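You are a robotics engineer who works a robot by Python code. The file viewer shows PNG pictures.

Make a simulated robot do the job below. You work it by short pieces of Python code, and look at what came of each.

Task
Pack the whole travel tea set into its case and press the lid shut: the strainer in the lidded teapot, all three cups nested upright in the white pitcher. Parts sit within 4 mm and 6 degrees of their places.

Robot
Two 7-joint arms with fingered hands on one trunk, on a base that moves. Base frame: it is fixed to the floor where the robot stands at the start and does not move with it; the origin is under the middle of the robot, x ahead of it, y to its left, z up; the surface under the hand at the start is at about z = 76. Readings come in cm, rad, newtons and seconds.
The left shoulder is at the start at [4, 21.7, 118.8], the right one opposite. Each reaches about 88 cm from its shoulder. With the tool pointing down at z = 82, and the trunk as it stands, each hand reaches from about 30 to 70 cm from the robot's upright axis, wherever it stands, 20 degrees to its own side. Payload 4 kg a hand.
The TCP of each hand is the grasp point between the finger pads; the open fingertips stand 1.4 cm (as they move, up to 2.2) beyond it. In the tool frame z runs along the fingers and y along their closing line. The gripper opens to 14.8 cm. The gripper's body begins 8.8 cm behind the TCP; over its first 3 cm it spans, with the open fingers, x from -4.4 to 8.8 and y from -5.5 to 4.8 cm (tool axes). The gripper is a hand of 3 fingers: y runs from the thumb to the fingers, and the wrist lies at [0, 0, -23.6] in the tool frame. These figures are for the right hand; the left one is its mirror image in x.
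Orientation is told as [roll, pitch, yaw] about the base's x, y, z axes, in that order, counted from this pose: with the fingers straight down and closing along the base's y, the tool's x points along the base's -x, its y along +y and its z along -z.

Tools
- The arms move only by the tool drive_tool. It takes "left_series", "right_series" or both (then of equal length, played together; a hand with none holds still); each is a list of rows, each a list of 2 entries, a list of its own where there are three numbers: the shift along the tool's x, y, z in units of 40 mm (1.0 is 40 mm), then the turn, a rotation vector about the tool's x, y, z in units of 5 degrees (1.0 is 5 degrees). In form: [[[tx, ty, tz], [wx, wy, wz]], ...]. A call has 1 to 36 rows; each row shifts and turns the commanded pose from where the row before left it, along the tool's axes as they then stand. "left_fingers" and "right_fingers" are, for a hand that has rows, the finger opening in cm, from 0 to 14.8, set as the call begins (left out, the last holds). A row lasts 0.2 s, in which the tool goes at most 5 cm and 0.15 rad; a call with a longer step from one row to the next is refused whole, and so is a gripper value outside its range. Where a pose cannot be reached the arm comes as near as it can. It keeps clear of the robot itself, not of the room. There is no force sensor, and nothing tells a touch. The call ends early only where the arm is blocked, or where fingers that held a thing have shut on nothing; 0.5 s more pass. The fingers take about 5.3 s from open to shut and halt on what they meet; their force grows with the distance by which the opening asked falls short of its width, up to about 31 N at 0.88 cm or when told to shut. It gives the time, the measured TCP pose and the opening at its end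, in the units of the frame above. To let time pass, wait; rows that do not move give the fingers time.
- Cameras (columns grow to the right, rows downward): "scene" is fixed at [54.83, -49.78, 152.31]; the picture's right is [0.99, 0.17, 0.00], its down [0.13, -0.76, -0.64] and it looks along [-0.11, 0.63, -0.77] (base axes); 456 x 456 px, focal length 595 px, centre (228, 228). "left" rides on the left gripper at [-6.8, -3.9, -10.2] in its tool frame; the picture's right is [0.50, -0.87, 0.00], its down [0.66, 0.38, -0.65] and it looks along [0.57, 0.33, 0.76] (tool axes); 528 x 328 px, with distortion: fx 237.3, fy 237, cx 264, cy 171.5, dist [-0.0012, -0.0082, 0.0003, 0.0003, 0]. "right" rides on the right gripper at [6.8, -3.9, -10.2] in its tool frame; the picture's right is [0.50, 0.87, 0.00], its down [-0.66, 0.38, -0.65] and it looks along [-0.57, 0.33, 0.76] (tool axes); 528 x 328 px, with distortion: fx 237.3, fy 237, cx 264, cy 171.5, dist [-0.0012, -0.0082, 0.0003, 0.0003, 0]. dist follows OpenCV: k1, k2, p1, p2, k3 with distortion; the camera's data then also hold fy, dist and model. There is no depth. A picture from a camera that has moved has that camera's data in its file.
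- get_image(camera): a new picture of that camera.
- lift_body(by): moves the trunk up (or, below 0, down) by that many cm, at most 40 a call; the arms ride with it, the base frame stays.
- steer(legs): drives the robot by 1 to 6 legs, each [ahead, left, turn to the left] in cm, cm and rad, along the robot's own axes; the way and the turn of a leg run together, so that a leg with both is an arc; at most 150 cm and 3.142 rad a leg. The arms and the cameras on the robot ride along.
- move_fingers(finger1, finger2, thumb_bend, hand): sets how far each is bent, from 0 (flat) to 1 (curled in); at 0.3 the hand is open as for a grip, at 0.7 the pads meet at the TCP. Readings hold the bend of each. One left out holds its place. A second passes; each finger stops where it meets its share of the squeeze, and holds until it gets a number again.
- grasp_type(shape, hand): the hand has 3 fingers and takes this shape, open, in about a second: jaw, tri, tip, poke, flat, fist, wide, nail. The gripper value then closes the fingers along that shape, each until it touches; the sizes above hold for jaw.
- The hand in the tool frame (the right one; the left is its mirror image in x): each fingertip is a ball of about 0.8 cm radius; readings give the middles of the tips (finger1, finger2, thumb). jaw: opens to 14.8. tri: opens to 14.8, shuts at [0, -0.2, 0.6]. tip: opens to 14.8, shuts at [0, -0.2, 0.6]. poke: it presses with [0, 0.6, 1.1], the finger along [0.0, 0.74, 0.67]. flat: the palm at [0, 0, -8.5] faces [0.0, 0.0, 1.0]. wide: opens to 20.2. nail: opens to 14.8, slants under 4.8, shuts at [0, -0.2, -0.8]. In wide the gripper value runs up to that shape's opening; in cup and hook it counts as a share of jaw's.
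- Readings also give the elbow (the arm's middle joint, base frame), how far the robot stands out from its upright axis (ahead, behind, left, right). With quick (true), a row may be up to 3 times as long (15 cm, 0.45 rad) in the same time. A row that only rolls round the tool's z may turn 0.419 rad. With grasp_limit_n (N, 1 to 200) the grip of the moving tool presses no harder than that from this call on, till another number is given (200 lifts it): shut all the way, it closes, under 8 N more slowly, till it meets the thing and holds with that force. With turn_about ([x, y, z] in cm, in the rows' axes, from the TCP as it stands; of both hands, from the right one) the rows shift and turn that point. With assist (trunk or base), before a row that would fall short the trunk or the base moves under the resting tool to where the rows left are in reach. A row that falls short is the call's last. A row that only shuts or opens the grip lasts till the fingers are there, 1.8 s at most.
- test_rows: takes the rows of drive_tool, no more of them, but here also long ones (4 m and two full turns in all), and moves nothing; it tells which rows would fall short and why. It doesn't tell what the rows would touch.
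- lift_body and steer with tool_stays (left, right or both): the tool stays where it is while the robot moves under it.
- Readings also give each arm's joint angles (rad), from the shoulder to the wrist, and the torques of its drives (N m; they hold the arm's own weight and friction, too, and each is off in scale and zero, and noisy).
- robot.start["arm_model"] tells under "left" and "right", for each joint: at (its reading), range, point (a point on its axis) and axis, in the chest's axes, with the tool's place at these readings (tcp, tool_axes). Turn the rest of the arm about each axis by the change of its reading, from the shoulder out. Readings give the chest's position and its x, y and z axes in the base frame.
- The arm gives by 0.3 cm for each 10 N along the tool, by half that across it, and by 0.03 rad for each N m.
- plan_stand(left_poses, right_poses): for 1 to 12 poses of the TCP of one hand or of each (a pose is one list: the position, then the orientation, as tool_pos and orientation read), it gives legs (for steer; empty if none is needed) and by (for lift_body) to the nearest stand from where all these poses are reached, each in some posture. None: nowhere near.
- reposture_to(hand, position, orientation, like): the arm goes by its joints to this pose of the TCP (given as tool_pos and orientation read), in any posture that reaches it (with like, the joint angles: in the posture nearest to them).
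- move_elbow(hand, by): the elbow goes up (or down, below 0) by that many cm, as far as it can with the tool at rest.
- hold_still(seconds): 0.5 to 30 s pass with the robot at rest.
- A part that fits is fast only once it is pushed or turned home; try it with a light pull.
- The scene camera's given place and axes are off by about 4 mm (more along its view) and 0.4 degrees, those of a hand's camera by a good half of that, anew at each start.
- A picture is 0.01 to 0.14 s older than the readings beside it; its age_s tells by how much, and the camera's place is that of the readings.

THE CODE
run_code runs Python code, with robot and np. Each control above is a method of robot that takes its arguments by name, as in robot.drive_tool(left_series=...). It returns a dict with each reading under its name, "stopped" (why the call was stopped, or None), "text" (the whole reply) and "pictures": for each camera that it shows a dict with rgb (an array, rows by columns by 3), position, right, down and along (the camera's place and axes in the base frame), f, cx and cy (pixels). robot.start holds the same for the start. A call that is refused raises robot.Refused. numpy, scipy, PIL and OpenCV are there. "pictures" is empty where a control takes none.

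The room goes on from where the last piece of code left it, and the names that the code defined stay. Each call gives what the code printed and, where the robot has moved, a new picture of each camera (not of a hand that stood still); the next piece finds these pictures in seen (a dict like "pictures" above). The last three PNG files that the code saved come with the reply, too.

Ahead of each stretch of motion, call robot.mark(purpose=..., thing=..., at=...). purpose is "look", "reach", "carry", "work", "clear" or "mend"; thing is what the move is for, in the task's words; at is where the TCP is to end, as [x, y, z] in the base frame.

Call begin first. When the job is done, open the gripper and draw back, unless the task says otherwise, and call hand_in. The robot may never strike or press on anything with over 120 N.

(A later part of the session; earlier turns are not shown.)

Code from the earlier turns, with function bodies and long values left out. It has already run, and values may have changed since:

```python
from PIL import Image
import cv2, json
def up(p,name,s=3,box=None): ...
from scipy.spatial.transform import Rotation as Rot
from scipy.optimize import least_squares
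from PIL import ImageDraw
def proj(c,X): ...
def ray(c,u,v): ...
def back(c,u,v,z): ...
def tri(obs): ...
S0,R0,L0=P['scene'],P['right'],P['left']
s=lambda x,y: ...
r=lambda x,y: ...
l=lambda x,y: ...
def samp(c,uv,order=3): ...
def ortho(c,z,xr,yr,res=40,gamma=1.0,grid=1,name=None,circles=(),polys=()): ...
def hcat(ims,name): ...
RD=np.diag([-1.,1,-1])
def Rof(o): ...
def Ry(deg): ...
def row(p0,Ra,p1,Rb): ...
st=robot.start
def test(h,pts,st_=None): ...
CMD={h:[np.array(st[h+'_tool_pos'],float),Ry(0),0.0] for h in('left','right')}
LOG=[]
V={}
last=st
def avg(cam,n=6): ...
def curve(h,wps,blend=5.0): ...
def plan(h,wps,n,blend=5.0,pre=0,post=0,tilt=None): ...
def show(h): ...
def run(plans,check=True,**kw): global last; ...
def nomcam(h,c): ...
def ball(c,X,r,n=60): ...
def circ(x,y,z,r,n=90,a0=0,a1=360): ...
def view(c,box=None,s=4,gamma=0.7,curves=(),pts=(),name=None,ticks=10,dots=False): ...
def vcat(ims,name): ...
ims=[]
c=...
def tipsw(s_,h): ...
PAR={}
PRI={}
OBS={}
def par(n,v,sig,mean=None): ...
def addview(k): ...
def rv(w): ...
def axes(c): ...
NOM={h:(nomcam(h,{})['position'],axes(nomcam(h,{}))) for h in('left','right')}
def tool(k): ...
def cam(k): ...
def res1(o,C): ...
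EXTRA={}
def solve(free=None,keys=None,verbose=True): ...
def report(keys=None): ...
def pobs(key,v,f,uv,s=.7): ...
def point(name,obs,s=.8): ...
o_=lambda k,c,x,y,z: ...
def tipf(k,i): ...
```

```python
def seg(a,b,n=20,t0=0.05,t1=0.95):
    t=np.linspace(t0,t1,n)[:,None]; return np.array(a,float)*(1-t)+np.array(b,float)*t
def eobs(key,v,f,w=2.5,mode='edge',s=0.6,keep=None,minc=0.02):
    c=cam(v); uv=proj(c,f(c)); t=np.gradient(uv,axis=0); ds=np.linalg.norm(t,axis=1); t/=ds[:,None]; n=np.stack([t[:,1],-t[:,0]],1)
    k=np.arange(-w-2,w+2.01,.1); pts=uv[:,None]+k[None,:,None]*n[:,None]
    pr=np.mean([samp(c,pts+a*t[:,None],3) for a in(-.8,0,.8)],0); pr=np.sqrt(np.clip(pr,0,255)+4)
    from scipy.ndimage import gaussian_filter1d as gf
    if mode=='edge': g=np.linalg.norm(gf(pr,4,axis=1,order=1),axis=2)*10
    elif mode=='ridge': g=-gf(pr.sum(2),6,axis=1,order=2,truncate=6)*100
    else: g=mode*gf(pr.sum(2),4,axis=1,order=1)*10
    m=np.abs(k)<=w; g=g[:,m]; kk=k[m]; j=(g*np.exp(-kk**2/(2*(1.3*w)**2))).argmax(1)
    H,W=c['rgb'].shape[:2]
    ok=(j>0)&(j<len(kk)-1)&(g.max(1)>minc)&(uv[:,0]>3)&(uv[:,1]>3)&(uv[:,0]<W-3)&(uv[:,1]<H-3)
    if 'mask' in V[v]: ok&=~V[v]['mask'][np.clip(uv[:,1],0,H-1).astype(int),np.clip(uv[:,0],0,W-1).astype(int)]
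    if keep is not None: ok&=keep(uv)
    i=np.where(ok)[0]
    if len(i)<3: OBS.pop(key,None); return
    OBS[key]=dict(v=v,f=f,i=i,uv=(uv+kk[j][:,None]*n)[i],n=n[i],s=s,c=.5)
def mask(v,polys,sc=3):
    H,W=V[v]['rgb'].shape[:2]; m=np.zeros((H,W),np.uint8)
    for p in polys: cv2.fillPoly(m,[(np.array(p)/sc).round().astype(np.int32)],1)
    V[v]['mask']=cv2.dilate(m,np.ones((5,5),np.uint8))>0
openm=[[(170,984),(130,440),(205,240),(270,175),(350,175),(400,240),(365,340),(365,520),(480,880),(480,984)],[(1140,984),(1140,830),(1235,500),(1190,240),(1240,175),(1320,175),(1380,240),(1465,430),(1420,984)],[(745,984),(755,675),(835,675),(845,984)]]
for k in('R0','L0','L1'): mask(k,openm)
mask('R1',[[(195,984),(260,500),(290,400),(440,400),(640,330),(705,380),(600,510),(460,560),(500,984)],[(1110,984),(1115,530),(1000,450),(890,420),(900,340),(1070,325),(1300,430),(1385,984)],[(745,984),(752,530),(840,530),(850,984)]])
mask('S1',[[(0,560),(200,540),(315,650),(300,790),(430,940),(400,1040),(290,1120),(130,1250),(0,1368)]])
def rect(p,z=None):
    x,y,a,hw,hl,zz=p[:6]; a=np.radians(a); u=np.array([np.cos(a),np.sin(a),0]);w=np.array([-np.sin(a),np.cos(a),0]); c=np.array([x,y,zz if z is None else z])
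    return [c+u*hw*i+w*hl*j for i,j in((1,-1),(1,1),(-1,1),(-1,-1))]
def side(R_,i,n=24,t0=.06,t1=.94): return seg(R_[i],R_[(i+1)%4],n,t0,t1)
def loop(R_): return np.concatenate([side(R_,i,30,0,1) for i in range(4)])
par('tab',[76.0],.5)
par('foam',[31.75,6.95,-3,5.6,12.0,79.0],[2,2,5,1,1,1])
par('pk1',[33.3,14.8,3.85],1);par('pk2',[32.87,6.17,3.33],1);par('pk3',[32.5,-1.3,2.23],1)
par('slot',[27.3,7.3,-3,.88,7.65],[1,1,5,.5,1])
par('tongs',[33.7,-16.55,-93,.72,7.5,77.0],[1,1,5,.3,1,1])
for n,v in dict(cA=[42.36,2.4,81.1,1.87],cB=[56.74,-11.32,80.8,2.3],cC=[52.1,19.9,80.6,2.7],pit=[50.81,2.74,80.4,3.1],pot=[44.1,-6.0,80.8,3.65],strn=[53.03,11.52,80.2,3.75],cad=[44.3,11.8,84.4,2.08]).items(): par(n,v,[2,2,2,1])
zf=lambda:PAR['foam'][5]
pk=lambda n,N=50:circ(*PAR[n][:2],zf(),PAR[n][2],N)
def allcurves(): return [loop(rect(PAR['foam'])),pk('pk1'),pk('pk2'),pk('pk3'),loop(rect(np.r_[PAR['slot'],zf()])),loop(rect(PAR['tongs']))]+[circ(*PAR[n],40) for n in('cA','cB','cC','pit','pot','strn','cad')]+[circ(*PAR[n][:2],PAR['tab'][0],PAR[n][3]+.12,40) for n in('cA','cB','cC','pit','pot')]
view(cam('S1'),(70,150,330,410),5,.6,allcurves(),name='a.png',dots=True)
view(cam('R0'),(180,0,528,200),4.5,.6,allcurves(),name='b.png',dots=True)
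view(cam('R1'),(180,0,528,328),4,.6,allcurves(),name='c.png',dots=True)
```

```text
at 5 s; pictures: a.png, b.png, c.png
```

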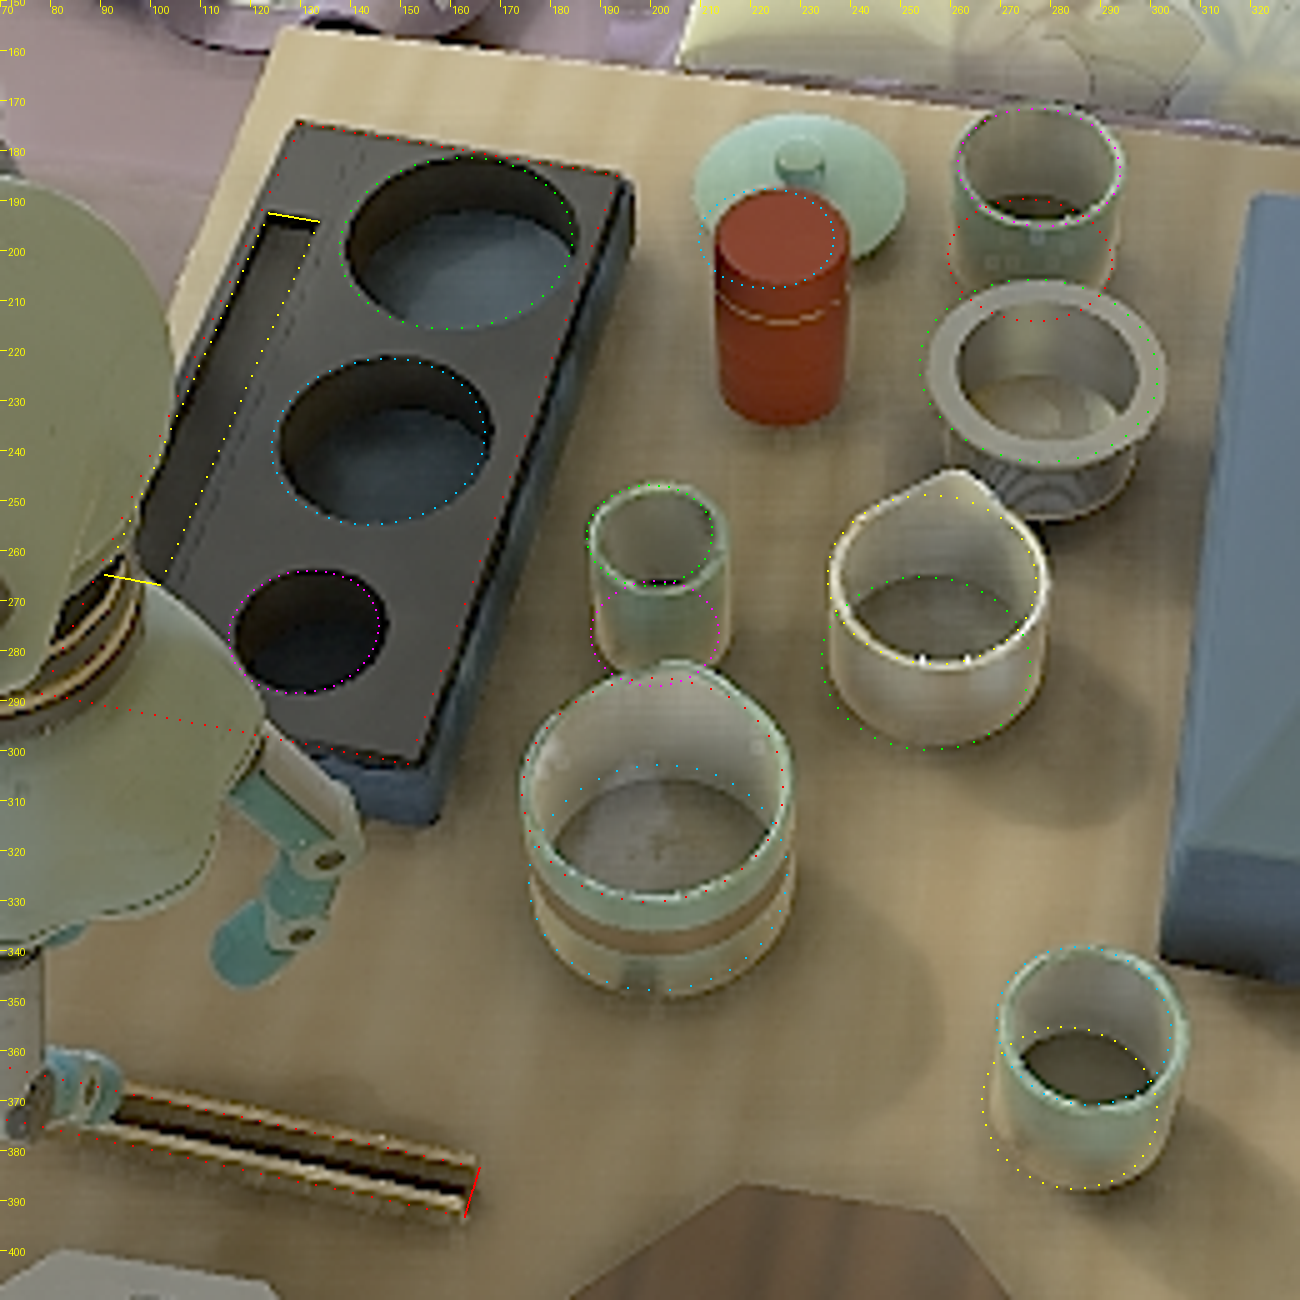

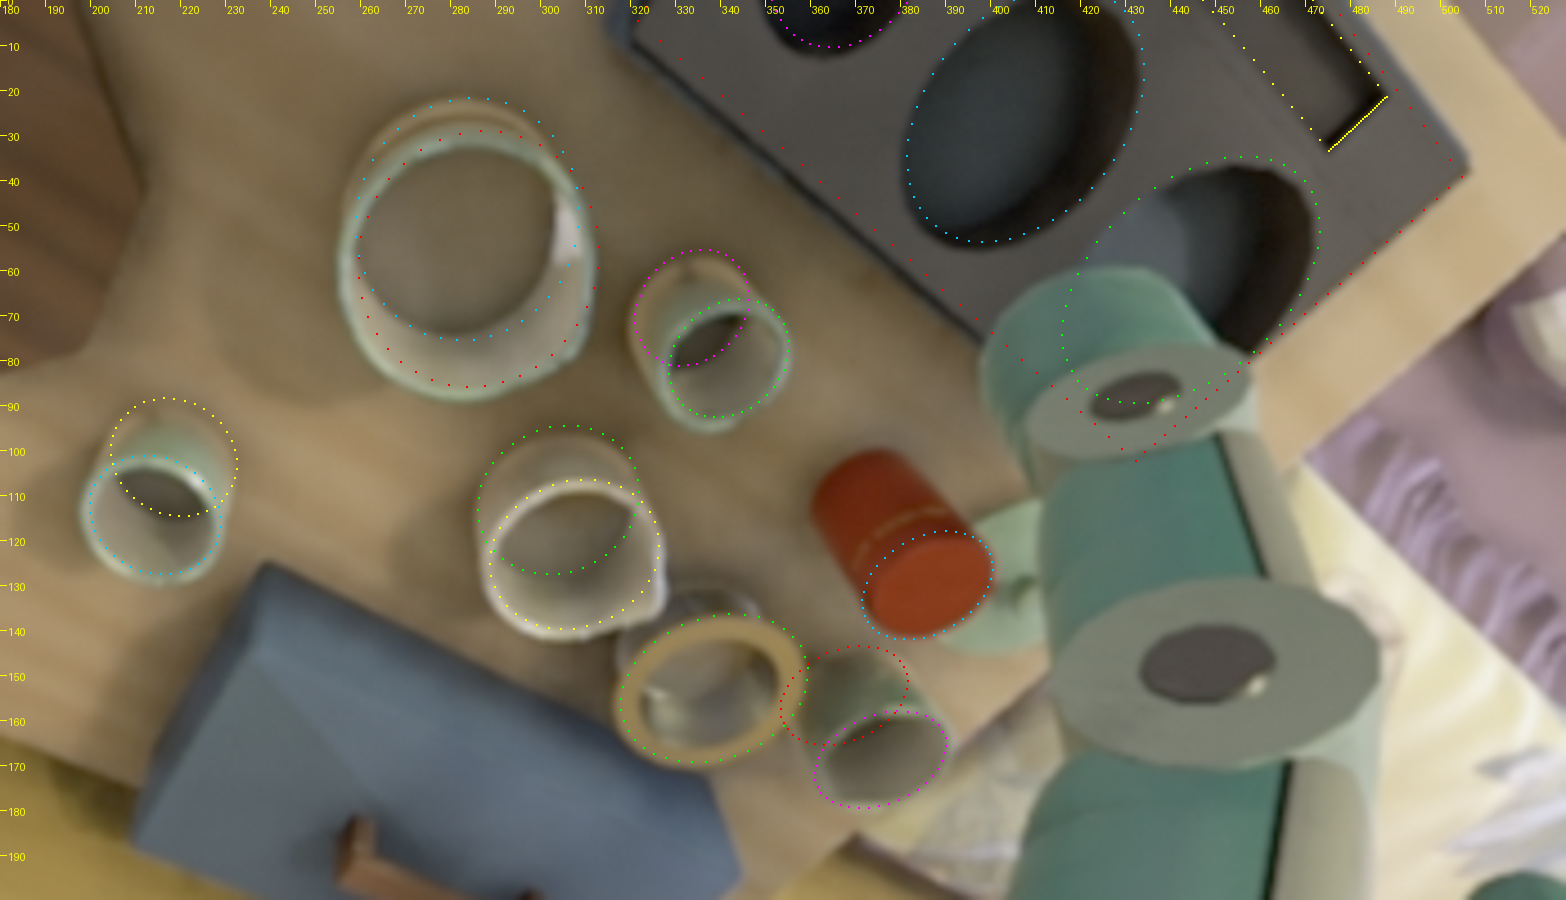

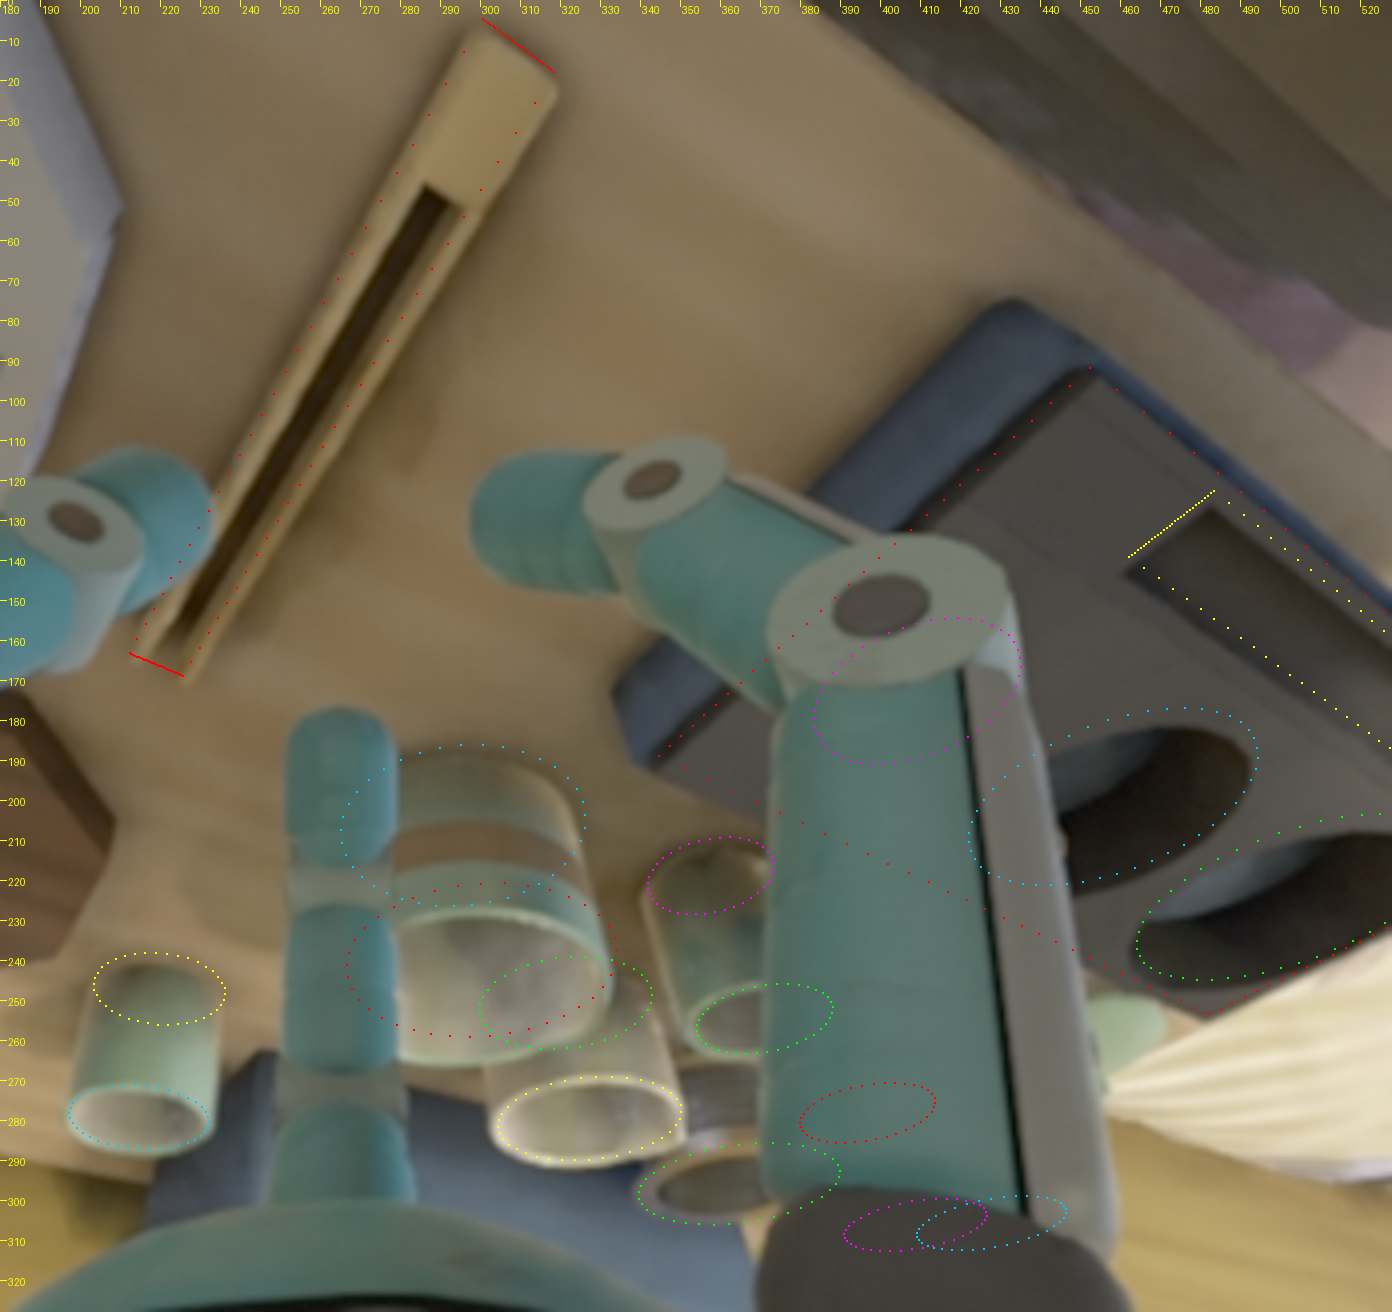

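```python
PAR['foam'][:]=[31.9,6.9,-3,5.62,12.0,79.2];PAR['pk1'][:]=[33.5,14.65,3.83];PAR['pk2'][:]=[33.05,6.05,3.32];PAR['pk3'][:]=[32.7,-1.45,2.23];PAR['slot'][:]=[27.4,7.25,-3,.88,7.6]
PAR['tongs'][:]=[33.7,-16.55,-92.6,.75,7.4,77.45];PAR['pot'][:]=[44.4,-6.45,81.4,3.62];PAR['cA'][:]=[42.6,2.3,81.15,1.9];PAR['pit'][:]=[51,2.65,80.55,3.1];PAR['cad'][:]=[44.7,11.9,84.4,2.08];PAR['strn'][:]=[53.2,11.45,80.25,3.72];PAR['tab'][:]=76.3;PAR['cB'][0]+=.12
def caseobs(v,w=2.5,sides=(0,1,2,3),pks=('pk1','pk2','pk3'),slot=(0,1,2,3),s=.6):
    for n in pks: eobs(n+':'+v,v,lambda c,n=n:pk(n),w,s=s)
    for i in sides: eobs('foam%d:%s'%(i,v),v,lambda c,i=i:side(rect(PAR['foam']),i,24 if i%2==0 else 14),w*.6,s=s*1.5)
    for i in slot: eobs('slot%d:%s'%(i,v),v,lambda c,i=i:side(rect(np.r_[PAR['slot'],zf()]),i,*((24,.04,.96) if i%2==0 else (5,.25,.75))),w*.8,s=s)
rim=lambda n,N=40:circ(*PAR[n],N,*((135,405) if n in('pit','pot') else (0,351)))
for it,w in enumerate((3,2,1.5)):
    caseobs('S1',w,sides=(1,2));caseobs('R0',w,sides=(1,),slot=(1,2));caseobs('L0',w,sides=(2,3),slot=(0,1,2));caseobs('R1',w,sides=(0,1,3));caseobs('L1',w,sides=(2,),slot=())
    for n,vs in dict(cA='S1 R0 R1',cB='S1 R0 R1',cC='S1 R0',pit='S1 R0 R1',pot='S1 R0 R1').items():
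        for v in vs.split(): eobs(n+':'+v,v,lambda c,n=n:rim(n),w,'ridge',s=.9)
    for v in('S1','R0'):
        eobs('strn:'+v,v,lambda c:rim('strn'),w,s=.9); eobs('cad:'+v,v,lambda c:rim('cad',24),w,s=.9)
    for v,ss in(('S0',(0,1,2)),('R1',(1,2,3))):
        for i in ss: eobs('tongs%d:%s'%(i,v),v,lambda c,i=i:side(rect(PAR['tongs']),i,*((24,.08,.96) if i%2==0 else (6,.1,.9))),w*.6,s=.9)
    if it==0:
        for k in [k for k in OBS if k.split(':')[0] in('p_mid','p_cA','p_cB','p_str','p_pit')]: del OBS[k]
        for k in('p_mid','p_cA','p_cB','p_str','p_pit'): del PAR[k]
    solve(verbose=it==2)
report()
def opts(v): return np.concatenate([o['uv'] for o in OBS.values() if o['v']==v])
view(cam('S1'),(70,150,330,410),5,.6,allcurves(),name='a.png',dots=True)
view(cam('L0'),(200,0,528,200),4.5,.6,allcurves(),name='b.png',dots=True)
view(cam('R1'),(180,0,528,328),4,.6,allcurves(),name='c.png',dots=True)
for n in PAR:
    if n.startswith('p_'):print(n,PAR[n].round(2))
```

```text
m_scene [-0.0015 -0.388   0.4627 -0.003   0.008  -0.001 ] +- [0.187 0.174 0.191 0.002 0.002 0.002]
m_left [-0.0527 -0.1617 -0.2851  0.0017  0.0017 -0.0003] +- [0.13  0.129 0.129 0.003 0.003 0.003]
b_left [ 0.0854 -0.0298  0.0216 -0.0004  0.      0.0004] +- [0.087 0.092 0.088 0.002 0.002 0.002]
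m_right [-0.0701  0.0027 -0.023   0.0028  0.0033 -0.0001] +- [0.041 0.04  0.073 0.002 0.002 0.002]
b_right [-0.1016  0.0061 -0.031   0.0005  0.0006  0.001 ] +- [0.084 0.089 0.087 0.002 0.002 0.002]
v_R0 [-0.0529 -0.0058 -0.0119 -0.0001  0.0007 -0.0001] +- [0.042 0.043 0.043 0.001 0.001 0.001]
v_L0 [ 0.0164 -0.008  -0.0019 -0.0001 -0.0002  0.    ] +- [0.043 0.044 0.046 0.001 0.001 0.001]
v_R1 [ 0.0275  0.0073  0.0042  0.0002 -0.0004  0.0005] +- [0.044 0.043 0.044 0.001 0.001 0.001]
v_L1 [0.005  0.0005 0.0073 0.     0.0002 0.0001] +- [0.044 0.044 0.045 0.001 0.001 0.001]
tab [76.] +- [0.5]
foam [32.13  6.84 -2.7   5.51 11.91 79.3 ] +- [0.1  0.11 0.23 0.03 0.04 0.12]
pk1 [33.66 14.58  3.82] +- [0.1  0.11 0.01]
pk2 [33.23  6.04  3.32] +- [0.09 0.1  0.01]
pk3 [32.87 -1.43  2.24] +- [0.09 0.1  0.01]
slot [27.52  7.1  -2.74  0.92  7.62] +- [0.1  0.11 0.17 0.01 0.03]
tongs [ 33.77 -16.35 -93.05   0.76   7.48  77.11] +- [0.1  0.11 0.22 0.02 0.04 0.15]
cA [42.65  2.49 80.94  1.93] +- [0.09 0.11 0.12 0.02]
cB [ 57.02 -11.27  80.78   2.32] +- [0.1  0.11 0.12 0.02]
cC [52.04 20.15 80.56  2.75] +- [0.11 0.21 0.21 0.03]
pit [51.08  2.87 80.36  3.12] +- [0.1  0.11 0.12 0.02]
pot [44.33 -6.29 81.57  3.62] +- [0.09 0.1  0.12 0.02]
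strn [53.35 11.51 80.18  3.83] +- [0.11 0.15 0.17 0.02]
cad [44.59 13.05 83.18  2.02] +- [0.1  0.21 0.24 0.03]
p_tabc:S1 0.07/0.07; p_tabc:L0 -0.53/0.53; p_tabc:L1 0.62/0.62; p_knob:S1 0.00/0.07; p_knob:L0 0.06/0.17; p_knob:L1 -0.08/0.14; p_tg1:S1 -0.13/0.29; p_tg1:R1 -0.24/0.24; p_tg2:S1 0.07/0.19; p_tg2:R1 0.15/0.15; p_tg3:S0 0.02/0.20; p_tg3:R1 0.10/0.10; p_fc:S1 0.57/0.57; p_fc:R0 -0.13/0.13; p_fc:R1 0.37/0.37; p_sl1:S1 -0.01/0.20; p_sl1:R1 0.10/0.10; p_sl2:S1 -0.01/0.34; p_sl2:R1 0.19/0.19; p_sl3:S1 -0.03/0.13; p_sl3:R1 0.05/0.05; p_hub:S1 -0.00/0.00; p_hub:R1 0.00/0.00; t0a 0.05/0.05; t0b 0.34/0.34; t1a -0.95/0.95; t1b -0.64/0.64; t1c -0.07/0.07; r1a -0.16/0.67; r1b -0.56/0.56; r1c 0.82/0.82; pk1:S1 0.11/0.11; pk2:S1 0.10/0.10; pk3:S1 -0.00/0.10; foam1:S1 0.10/0.15; foam2:S1 0.13/0.14; slot0:S1 0.08/0.09; slot1:S1 0.10/0.10; slot2:S1 0.10/0.10; pk1:R0 0.00/0.19; pk2:R0 -0.09/0.10; pk3:R0 -0.01/0.05; foam1:R0 0.10/0.11; slot1:R0 -0.19/0.19; slot2:R0 0.01/0.01; pk1:L0 -0.10/0.11; pk2:L0 -0.05/0.10; pk3:L0 -0.03/0.03; foam2:L0 -0.06/0.08; slot0:L0 -0.11/0.11; slot1:L0 0.11/0.11; slot2:L0 -0.20/0.20; pk1:R1 -0.11/0.19; pk2:R1 -0.10/0.19; foam0:R1 -0.10/0.13; foam1:R1 -0.32/0.32; foam3:R1 0.12/0.12; slot0:R1 0.06/0.16; slot2:R1 0.03/0.03; slot3:R1 -0.02/0.08; pk1:L1 0.09/0.21; pk2:L1 0.09/0.10; foam2:L1 -0.08/0.08; cA:S1 -0.09/0.29; cA:R0 0.01/0.21; cA:R1 0.10/0.20; cB:S1 0.06/0.19; cB:R0 0.00/0.11; cB:R1 -0.01/0.11; cC:S1 0.02/0.18; cC:R0 -0.01/0.20; pit:S1 -0.01/0.18; pit:R0 -0.01/0.10; pit:R1 0.10/0.10; pot:S1 0.07/0.30; pot:R0 0.02/0.21; pot:R1 -0.05/0.16; strn:S1 -0.01/0.09; cad:S1 0.09/0.18; strn:R0 0.11/0.11; cad:R0 -0.14/0.23; tongs0:S0 0.00/0.10; tongs1:S0 -0.14/0.44; tongs2:S0 -0.10/0.11; tongs1:R1 0.07/0.33; tongs2:R1 0.06/0.06; tongs3:R1 0.02/0.10; foam3:L0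 -0.16/0.16
p_tabc [23.73 26.88 75.92]
p_knob [43.88 21.17 78.56]
p_tg1 [ 41.13 -16.14  77.41]
p_tg2 [ 41.13 -17.47  77.34]
p_tg3 [ 28.55 -16.27  77.75]
p_fc [37.22 -5.12 78.93]
p_sl1 [ 34.41 -23.24  79.3 ]
p_sl2 [ 37.52 -24.62  79.43]
p_sl3 [ 31.19 -24.58  79.39]
p_hub [ 34.34 -27.7   82.27]
at 5 s; pictures: a.png, b.png, c.png
```

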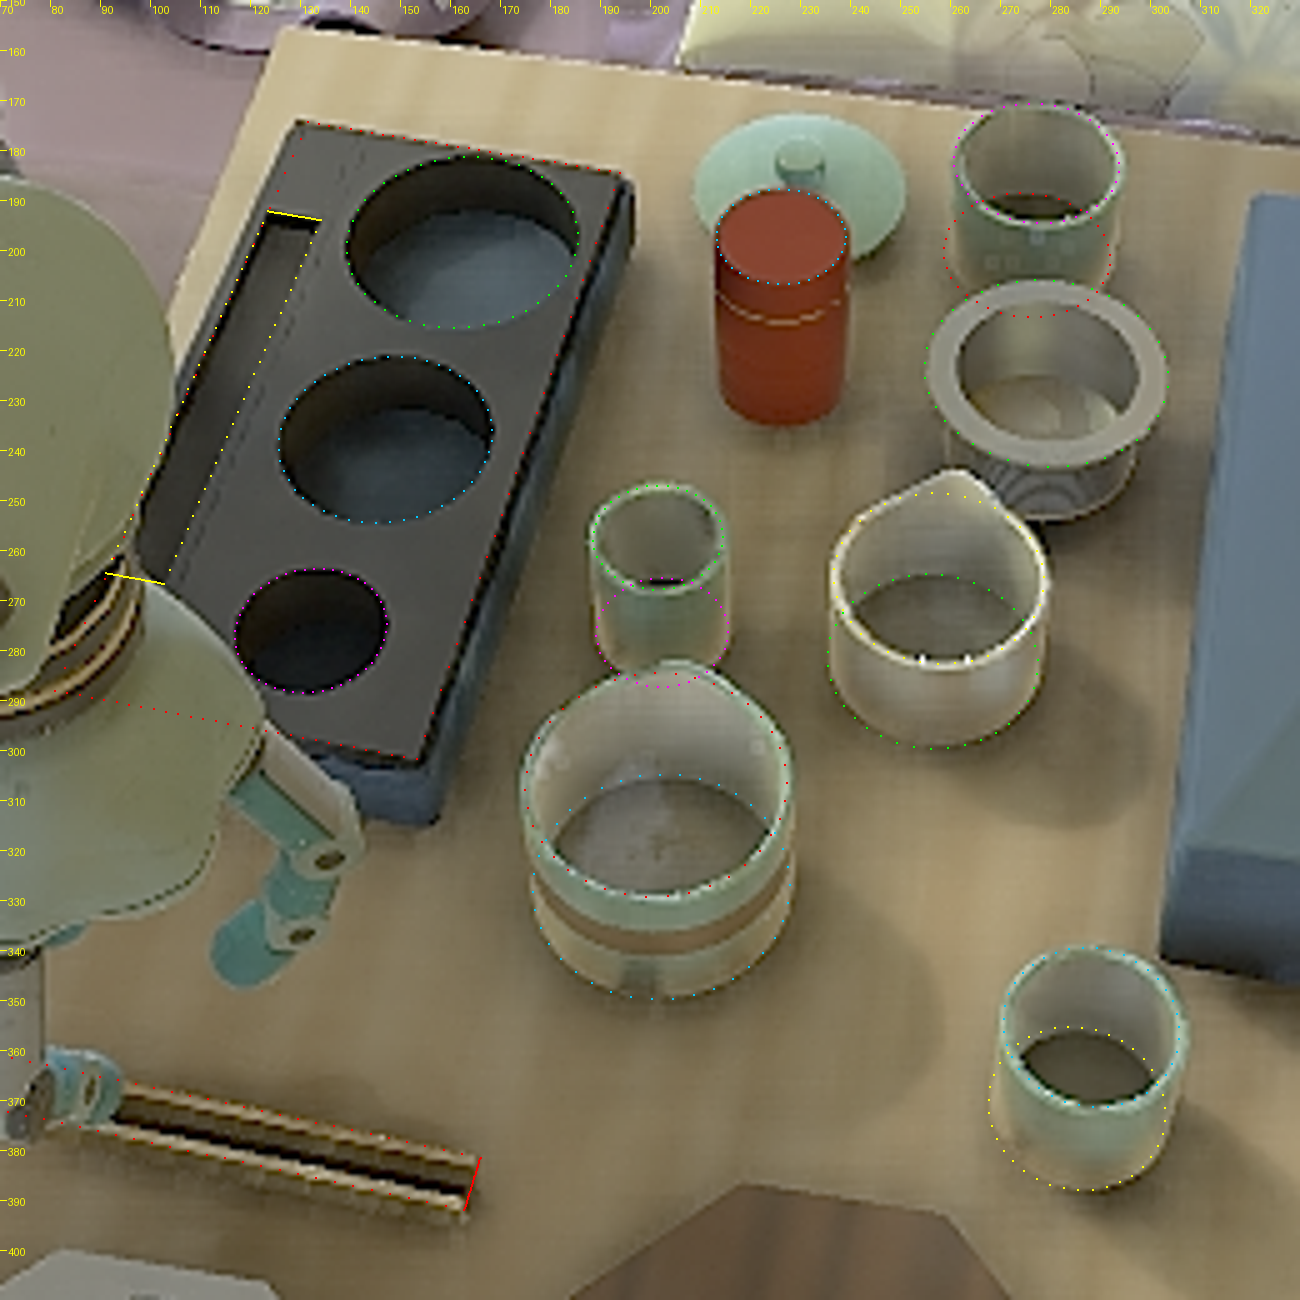

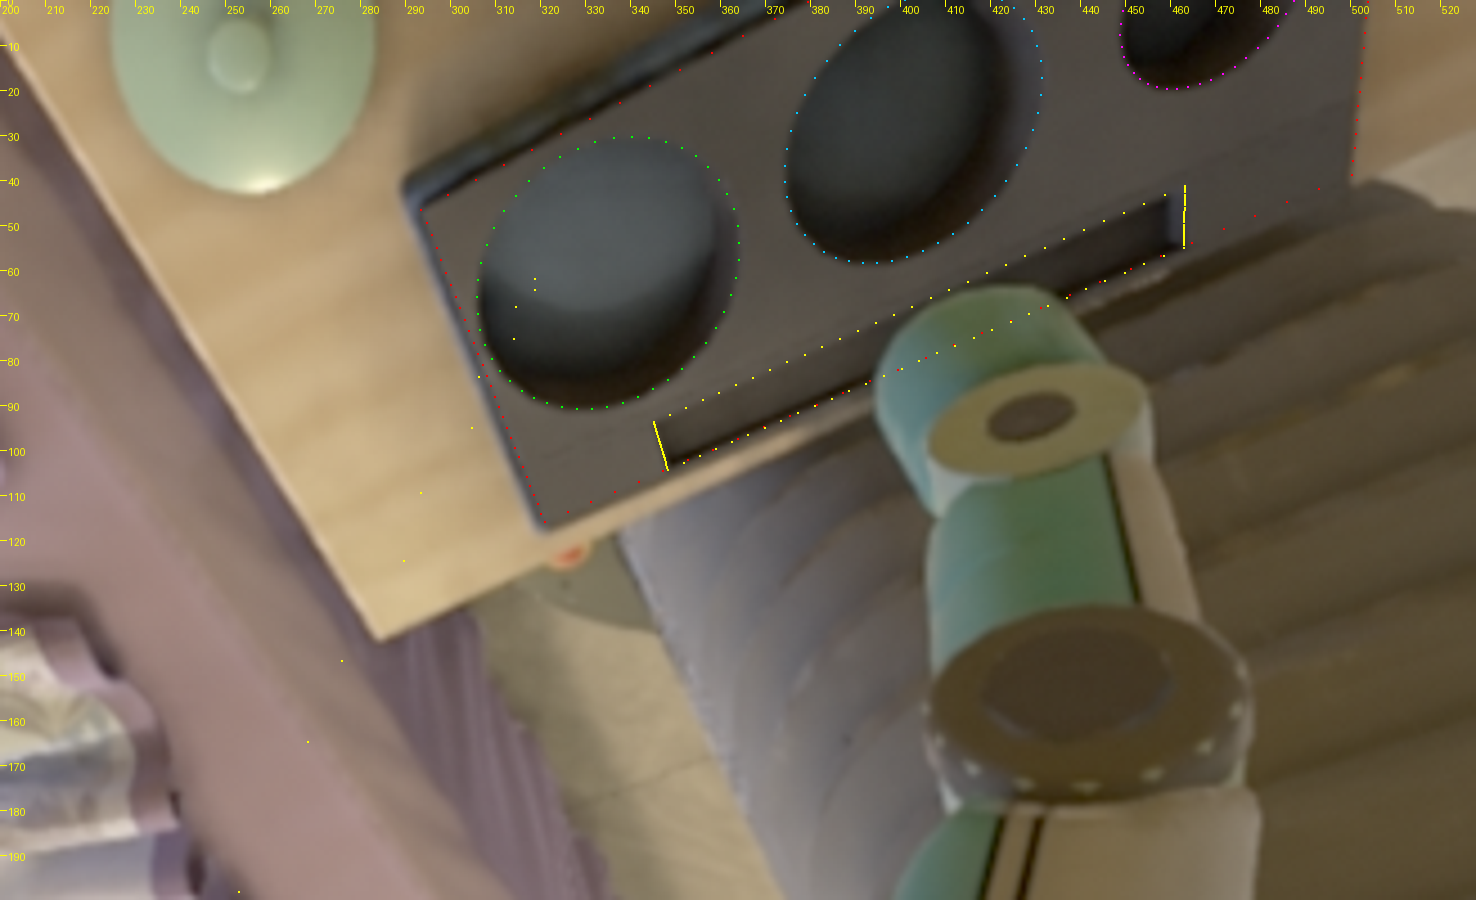

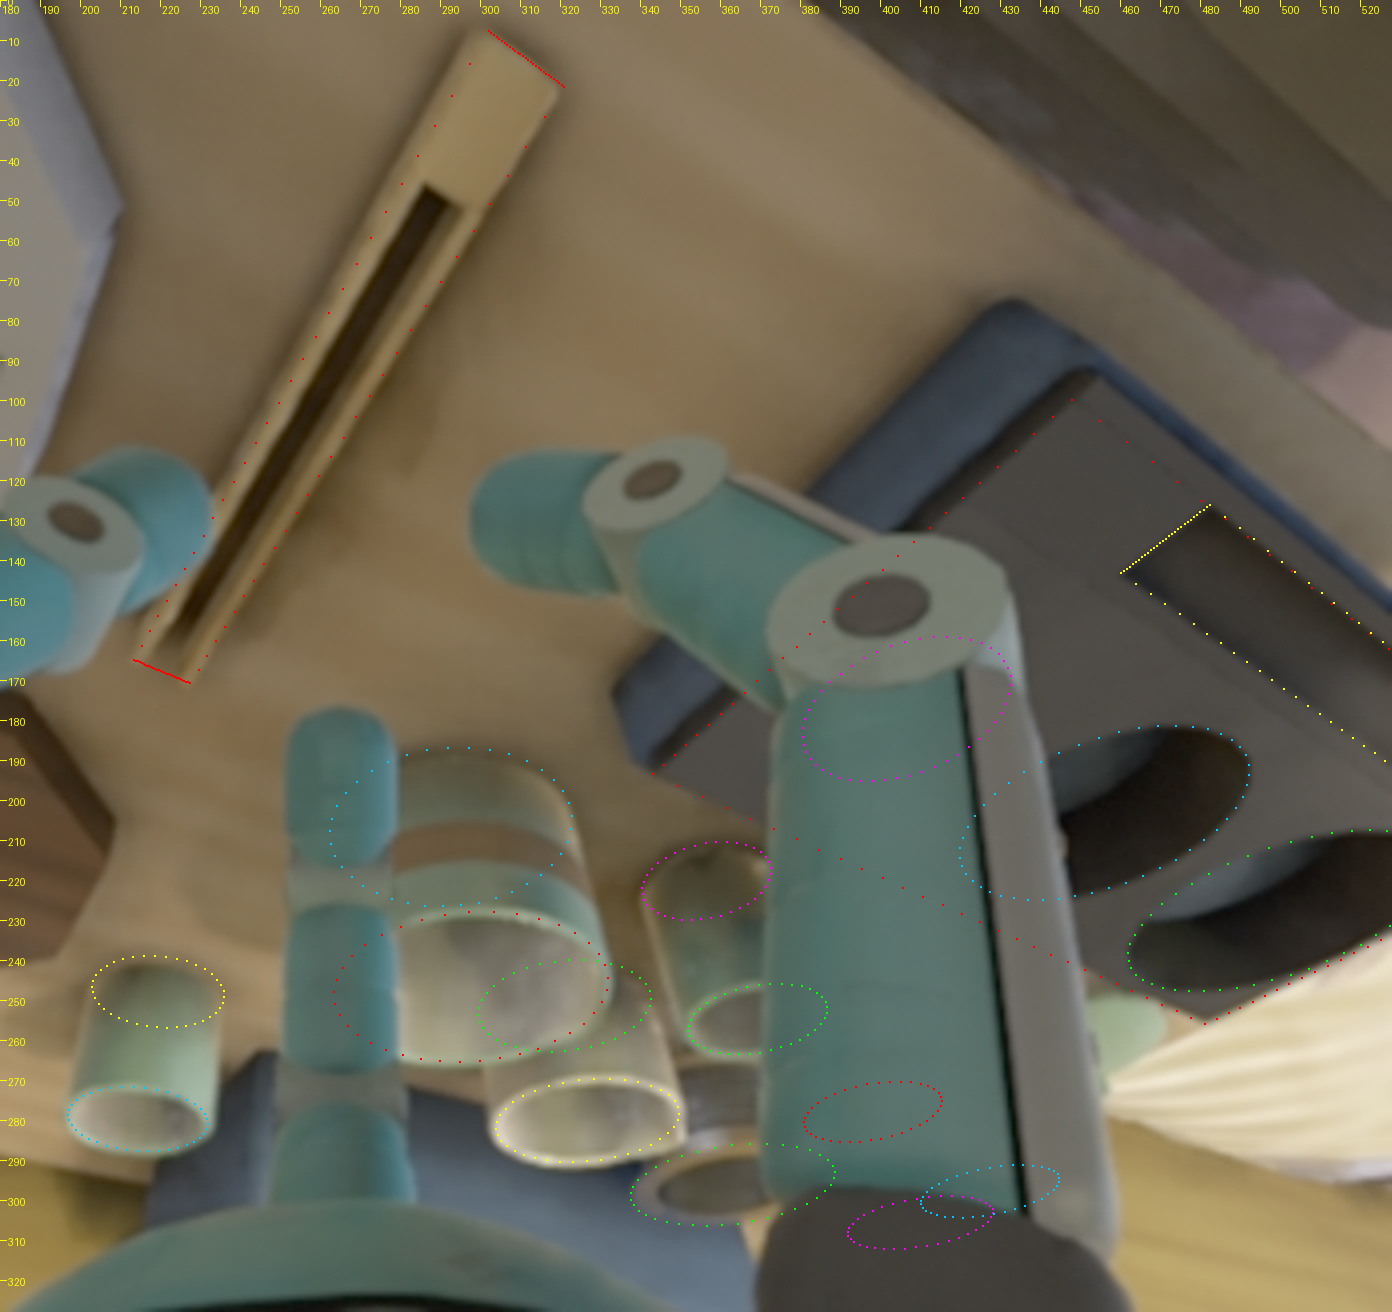

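```python
def toolcam(k):
    c=cam(k);p,R=tool(k);d=dict(c);d.update(position=R.T@(c['position']-p),right=R.T@c['right'],down=R.T@c['down'],along=R.T@c['along']);return d
def pin(k,u,v,off=.9):
    c=toolcam(k);e=np.array([np.cos(np.pi/6),.5,0]);n=np.array([.5,-np.cos(np.pi/6),0]);d=ray(c,u,v)
    X=c['position']+d*(off-c['position']@n)/(d@n);return round(X@e,2),round(X[2],2)
print('w4.2',pin('R1',343,120),pin('R1',400,151.5),'edge',pin('R1',433,147),pin('R1',361.5,115))
print('open',pin('R0',432,88),pin('R0',448,147.5),pin('R0',487,150))
print('octagon',back(cam('S1'),84,400,79.4),back(cam('S1'),123,406.5,79.4),back(cam('R1'),210.7,51,76.15),back(cam('R1'),203,62,79.4))
print(tool('R1')[0],np.degrees(Rot.from_matrix(tool('R1')[1]@RD).as_euler('xyz')),tool('R0')[0],np.degrees(Rot.from_matrix(tool('R0')[1]@RD).as_euler('xyz')))
T_=rect(PAR['tongs'])
vcat([ortho(cam('R1'),77.15,(25,43),(-19,-14),70,.7,polys=[T_]),ortho(cam('S0'),77.15,(25,43),(-19,-14),70,.7,polys=[T_])],'a.png')
```

```text
w4.2 (np.float64(4.34), np.float64(-1.17)) (np.float64(5.4), np.float64(-4.18)) edge (np.float64(6.19), np.float64(-4.5)) (np.float64(5.06), np.float64(-1.41))
open (np.float64(7.54), np.float64(-1.71)) (np.float64(6.47), np.float64(-4.72)) (np.float64(7.09), np.float64(-5.27))
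octagon [ 31.90994476 -21.1978765   79.4       ] [ 37.05717905 -21.20284805  79.4       ] [ 31.6431757  -21.19224159  76.15      ] [ 31.4825852  -21.18267242  79.4       ]
[ 32.65955663 -16.19774977  85.20599654] [-0.11703809  0.06849782 -3.23532641] [ 44.2687927   -9.5315054  105.19670574] [ 0.11478133  0.13040261 -0.14848559]
at 5 s; pictures: a.png
```

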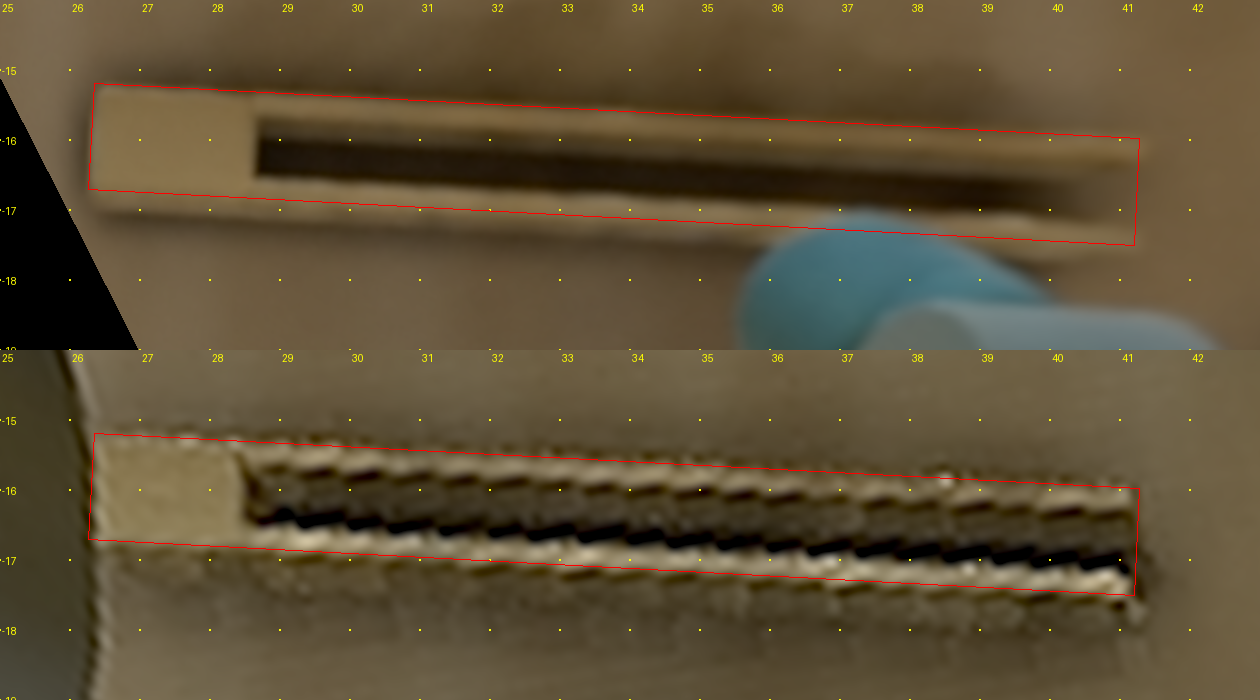

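```python
def rebase(h,k,rot=True):
    p,R=tool(k); print('rebase',h,(p-CMD[h][0]).round(2),np.degrees(Rot.from_matrix(R@CMD[h][1].T).as_rotvec()).round(2))
    CMD[h][0]=p.copy()
    if rot:
        d=np.degrees(Rot.from_matrix(R@CMD[h][1].T).as_rotvec())[2]; CMD[h][2]+=d; CMD[h][1]=rv(np.array([0,0,np.radians(d)]))@CMD[h][1]
def still(h,n): return [[[0.,0.,0.],[0.,0.,0.]]]*n,[CMD[h][0].copy(),CMD[h][1].copy(),CMD[h][2]]
NV=[1]
def snap(*hs):
    NV[0]+=1
    for h in ('scene',)+hs:
        k=h[0].upper()+str(NV[0]);V[k]=avg(h);addview(k)
    print('views',NV[0])
rebase('right','R1')
robot.mark(purpose='reach',thing='tongs',at=[33.1,-15.72,77.7])
run({'right':plan('right',[(33.1,-15.7,81.5,-3.05),(33.1,-15.72,77.68,-3.05)],8,2)},right_fingers=3.3)
run({'right':still('right',1)},check=False,right_fingers=0,grasp_limit_n=8)
snap('right')
view(cam('R2'),None,3,.7,[loop(rect(PAR['tongs']))],name='a.png',ticks=20)
```

```text
rebase right [-0.14  0.1   0.21] [-0.11  0.07 -0.24]
right cmd [ 33.1  -15.72  77.68] -3.0 read [33.02, -15.71, 77.5] [-0.17  0.11 -3.21] w 3.17 [[2.06, 1.19, 0.6], [-2.09, 1.19, 0.62], [0.05, -2.46, 0.59]] q [1.086, 0.717, -1.648, 2.251, -2.677, 1.815, 2.625] tq [13.47, 1.38, 6.04, 3.65, -0.12, 0.01, 0.03]
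t 6.8 stopped None chest [0.58, 0.07, 118.7]
right cmd [ 33.1  -15.72  77.68] -3.0 read [33.0, -15.7, 77.5] [-0.17  0.11 -3.27] w 1.79 [[0.69, 0.83, 0.39], [-0.82, 0.84, 0.35], [0.01, -1.88, 0.63]] q [1.086, 0.717, -1.648, 2.251, -2.677, 1.815, 2.625] tq [14.06, 2.41, 5.58, 3.41, -0.07, 0.08, -0.01]
t 8.4 stopped None chest [0.58, 0.07, 118.7]
views 2
at 8 s; pictures: scene, right, a.png
```

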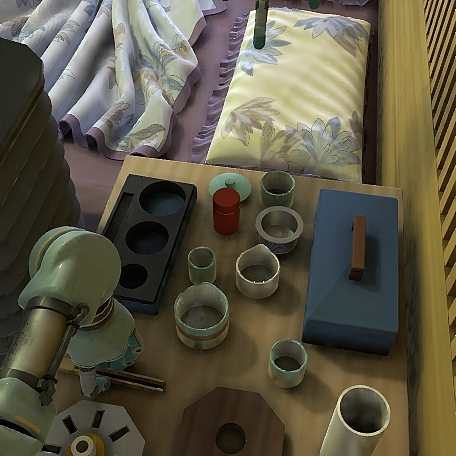

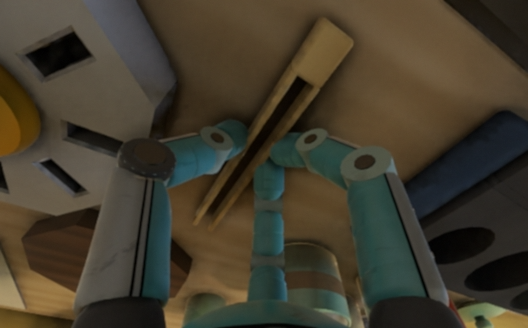

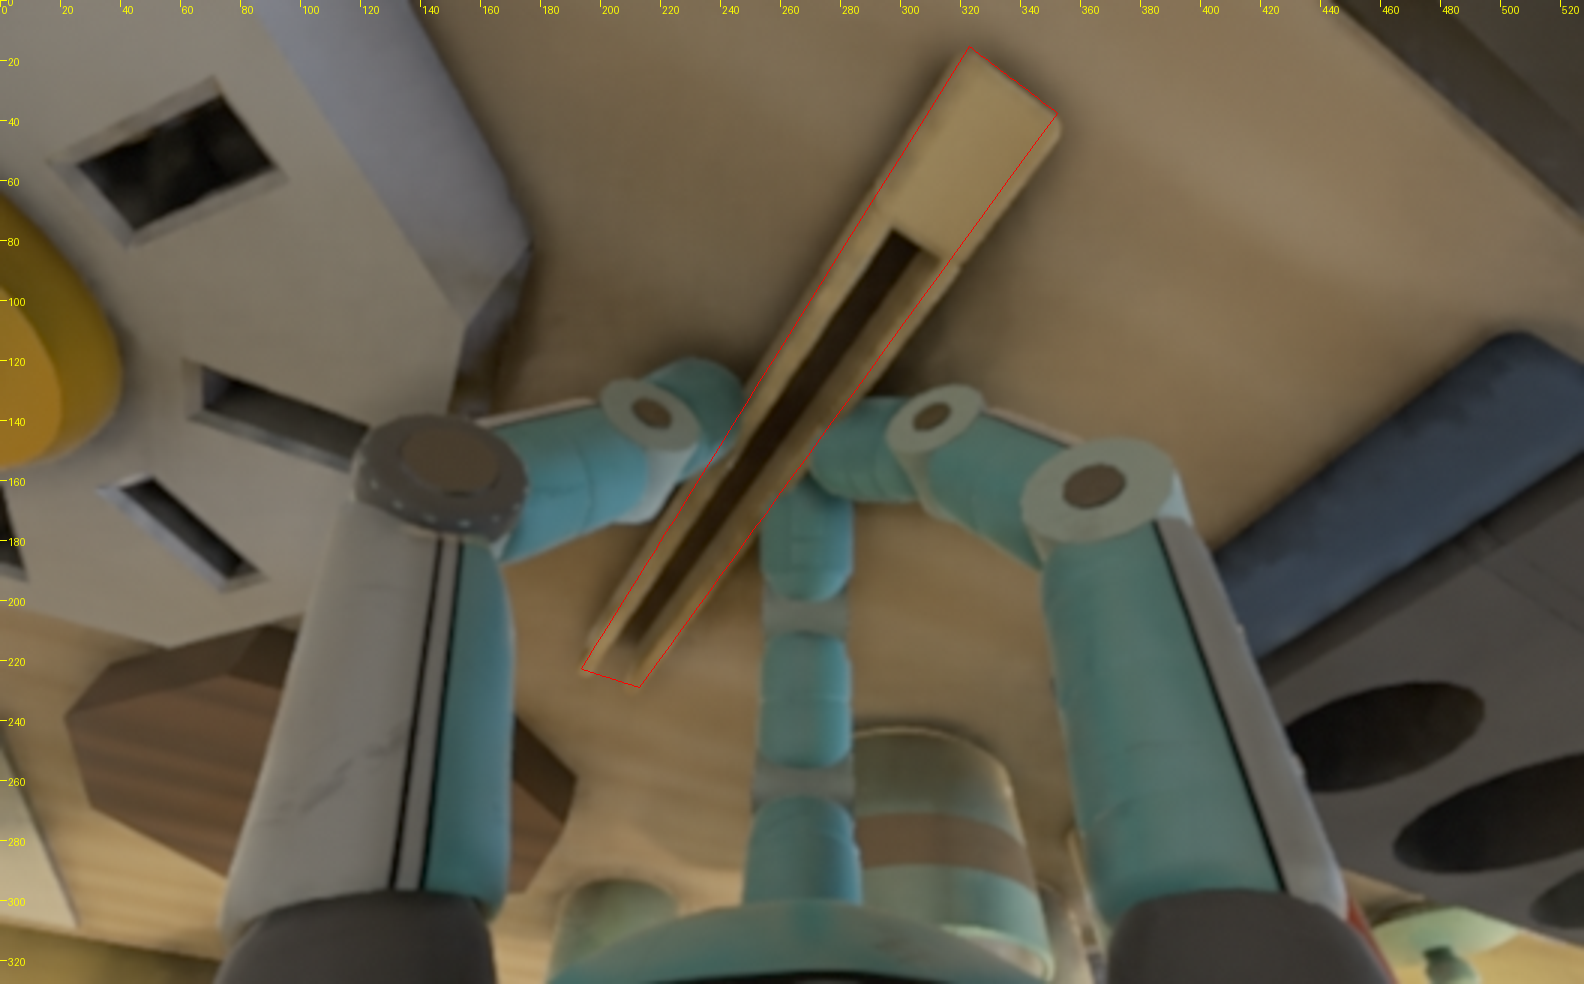

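```python
c=toolcam('R2')
view(c,(180,0,380,240),6,.7,[ball(c,t,.8,30) for t in V['R2']['tips']],name='a.png',dots=True)
hcat([view(V[k],(50,345,175,410),7,.7) for k in('S0','S2')],'b.png')
print(tool('R2')[0])
```

```text
[ 33.0418923  -15.8068363   77.74110513]
at 8 s; pictures: a.png, b.png
```

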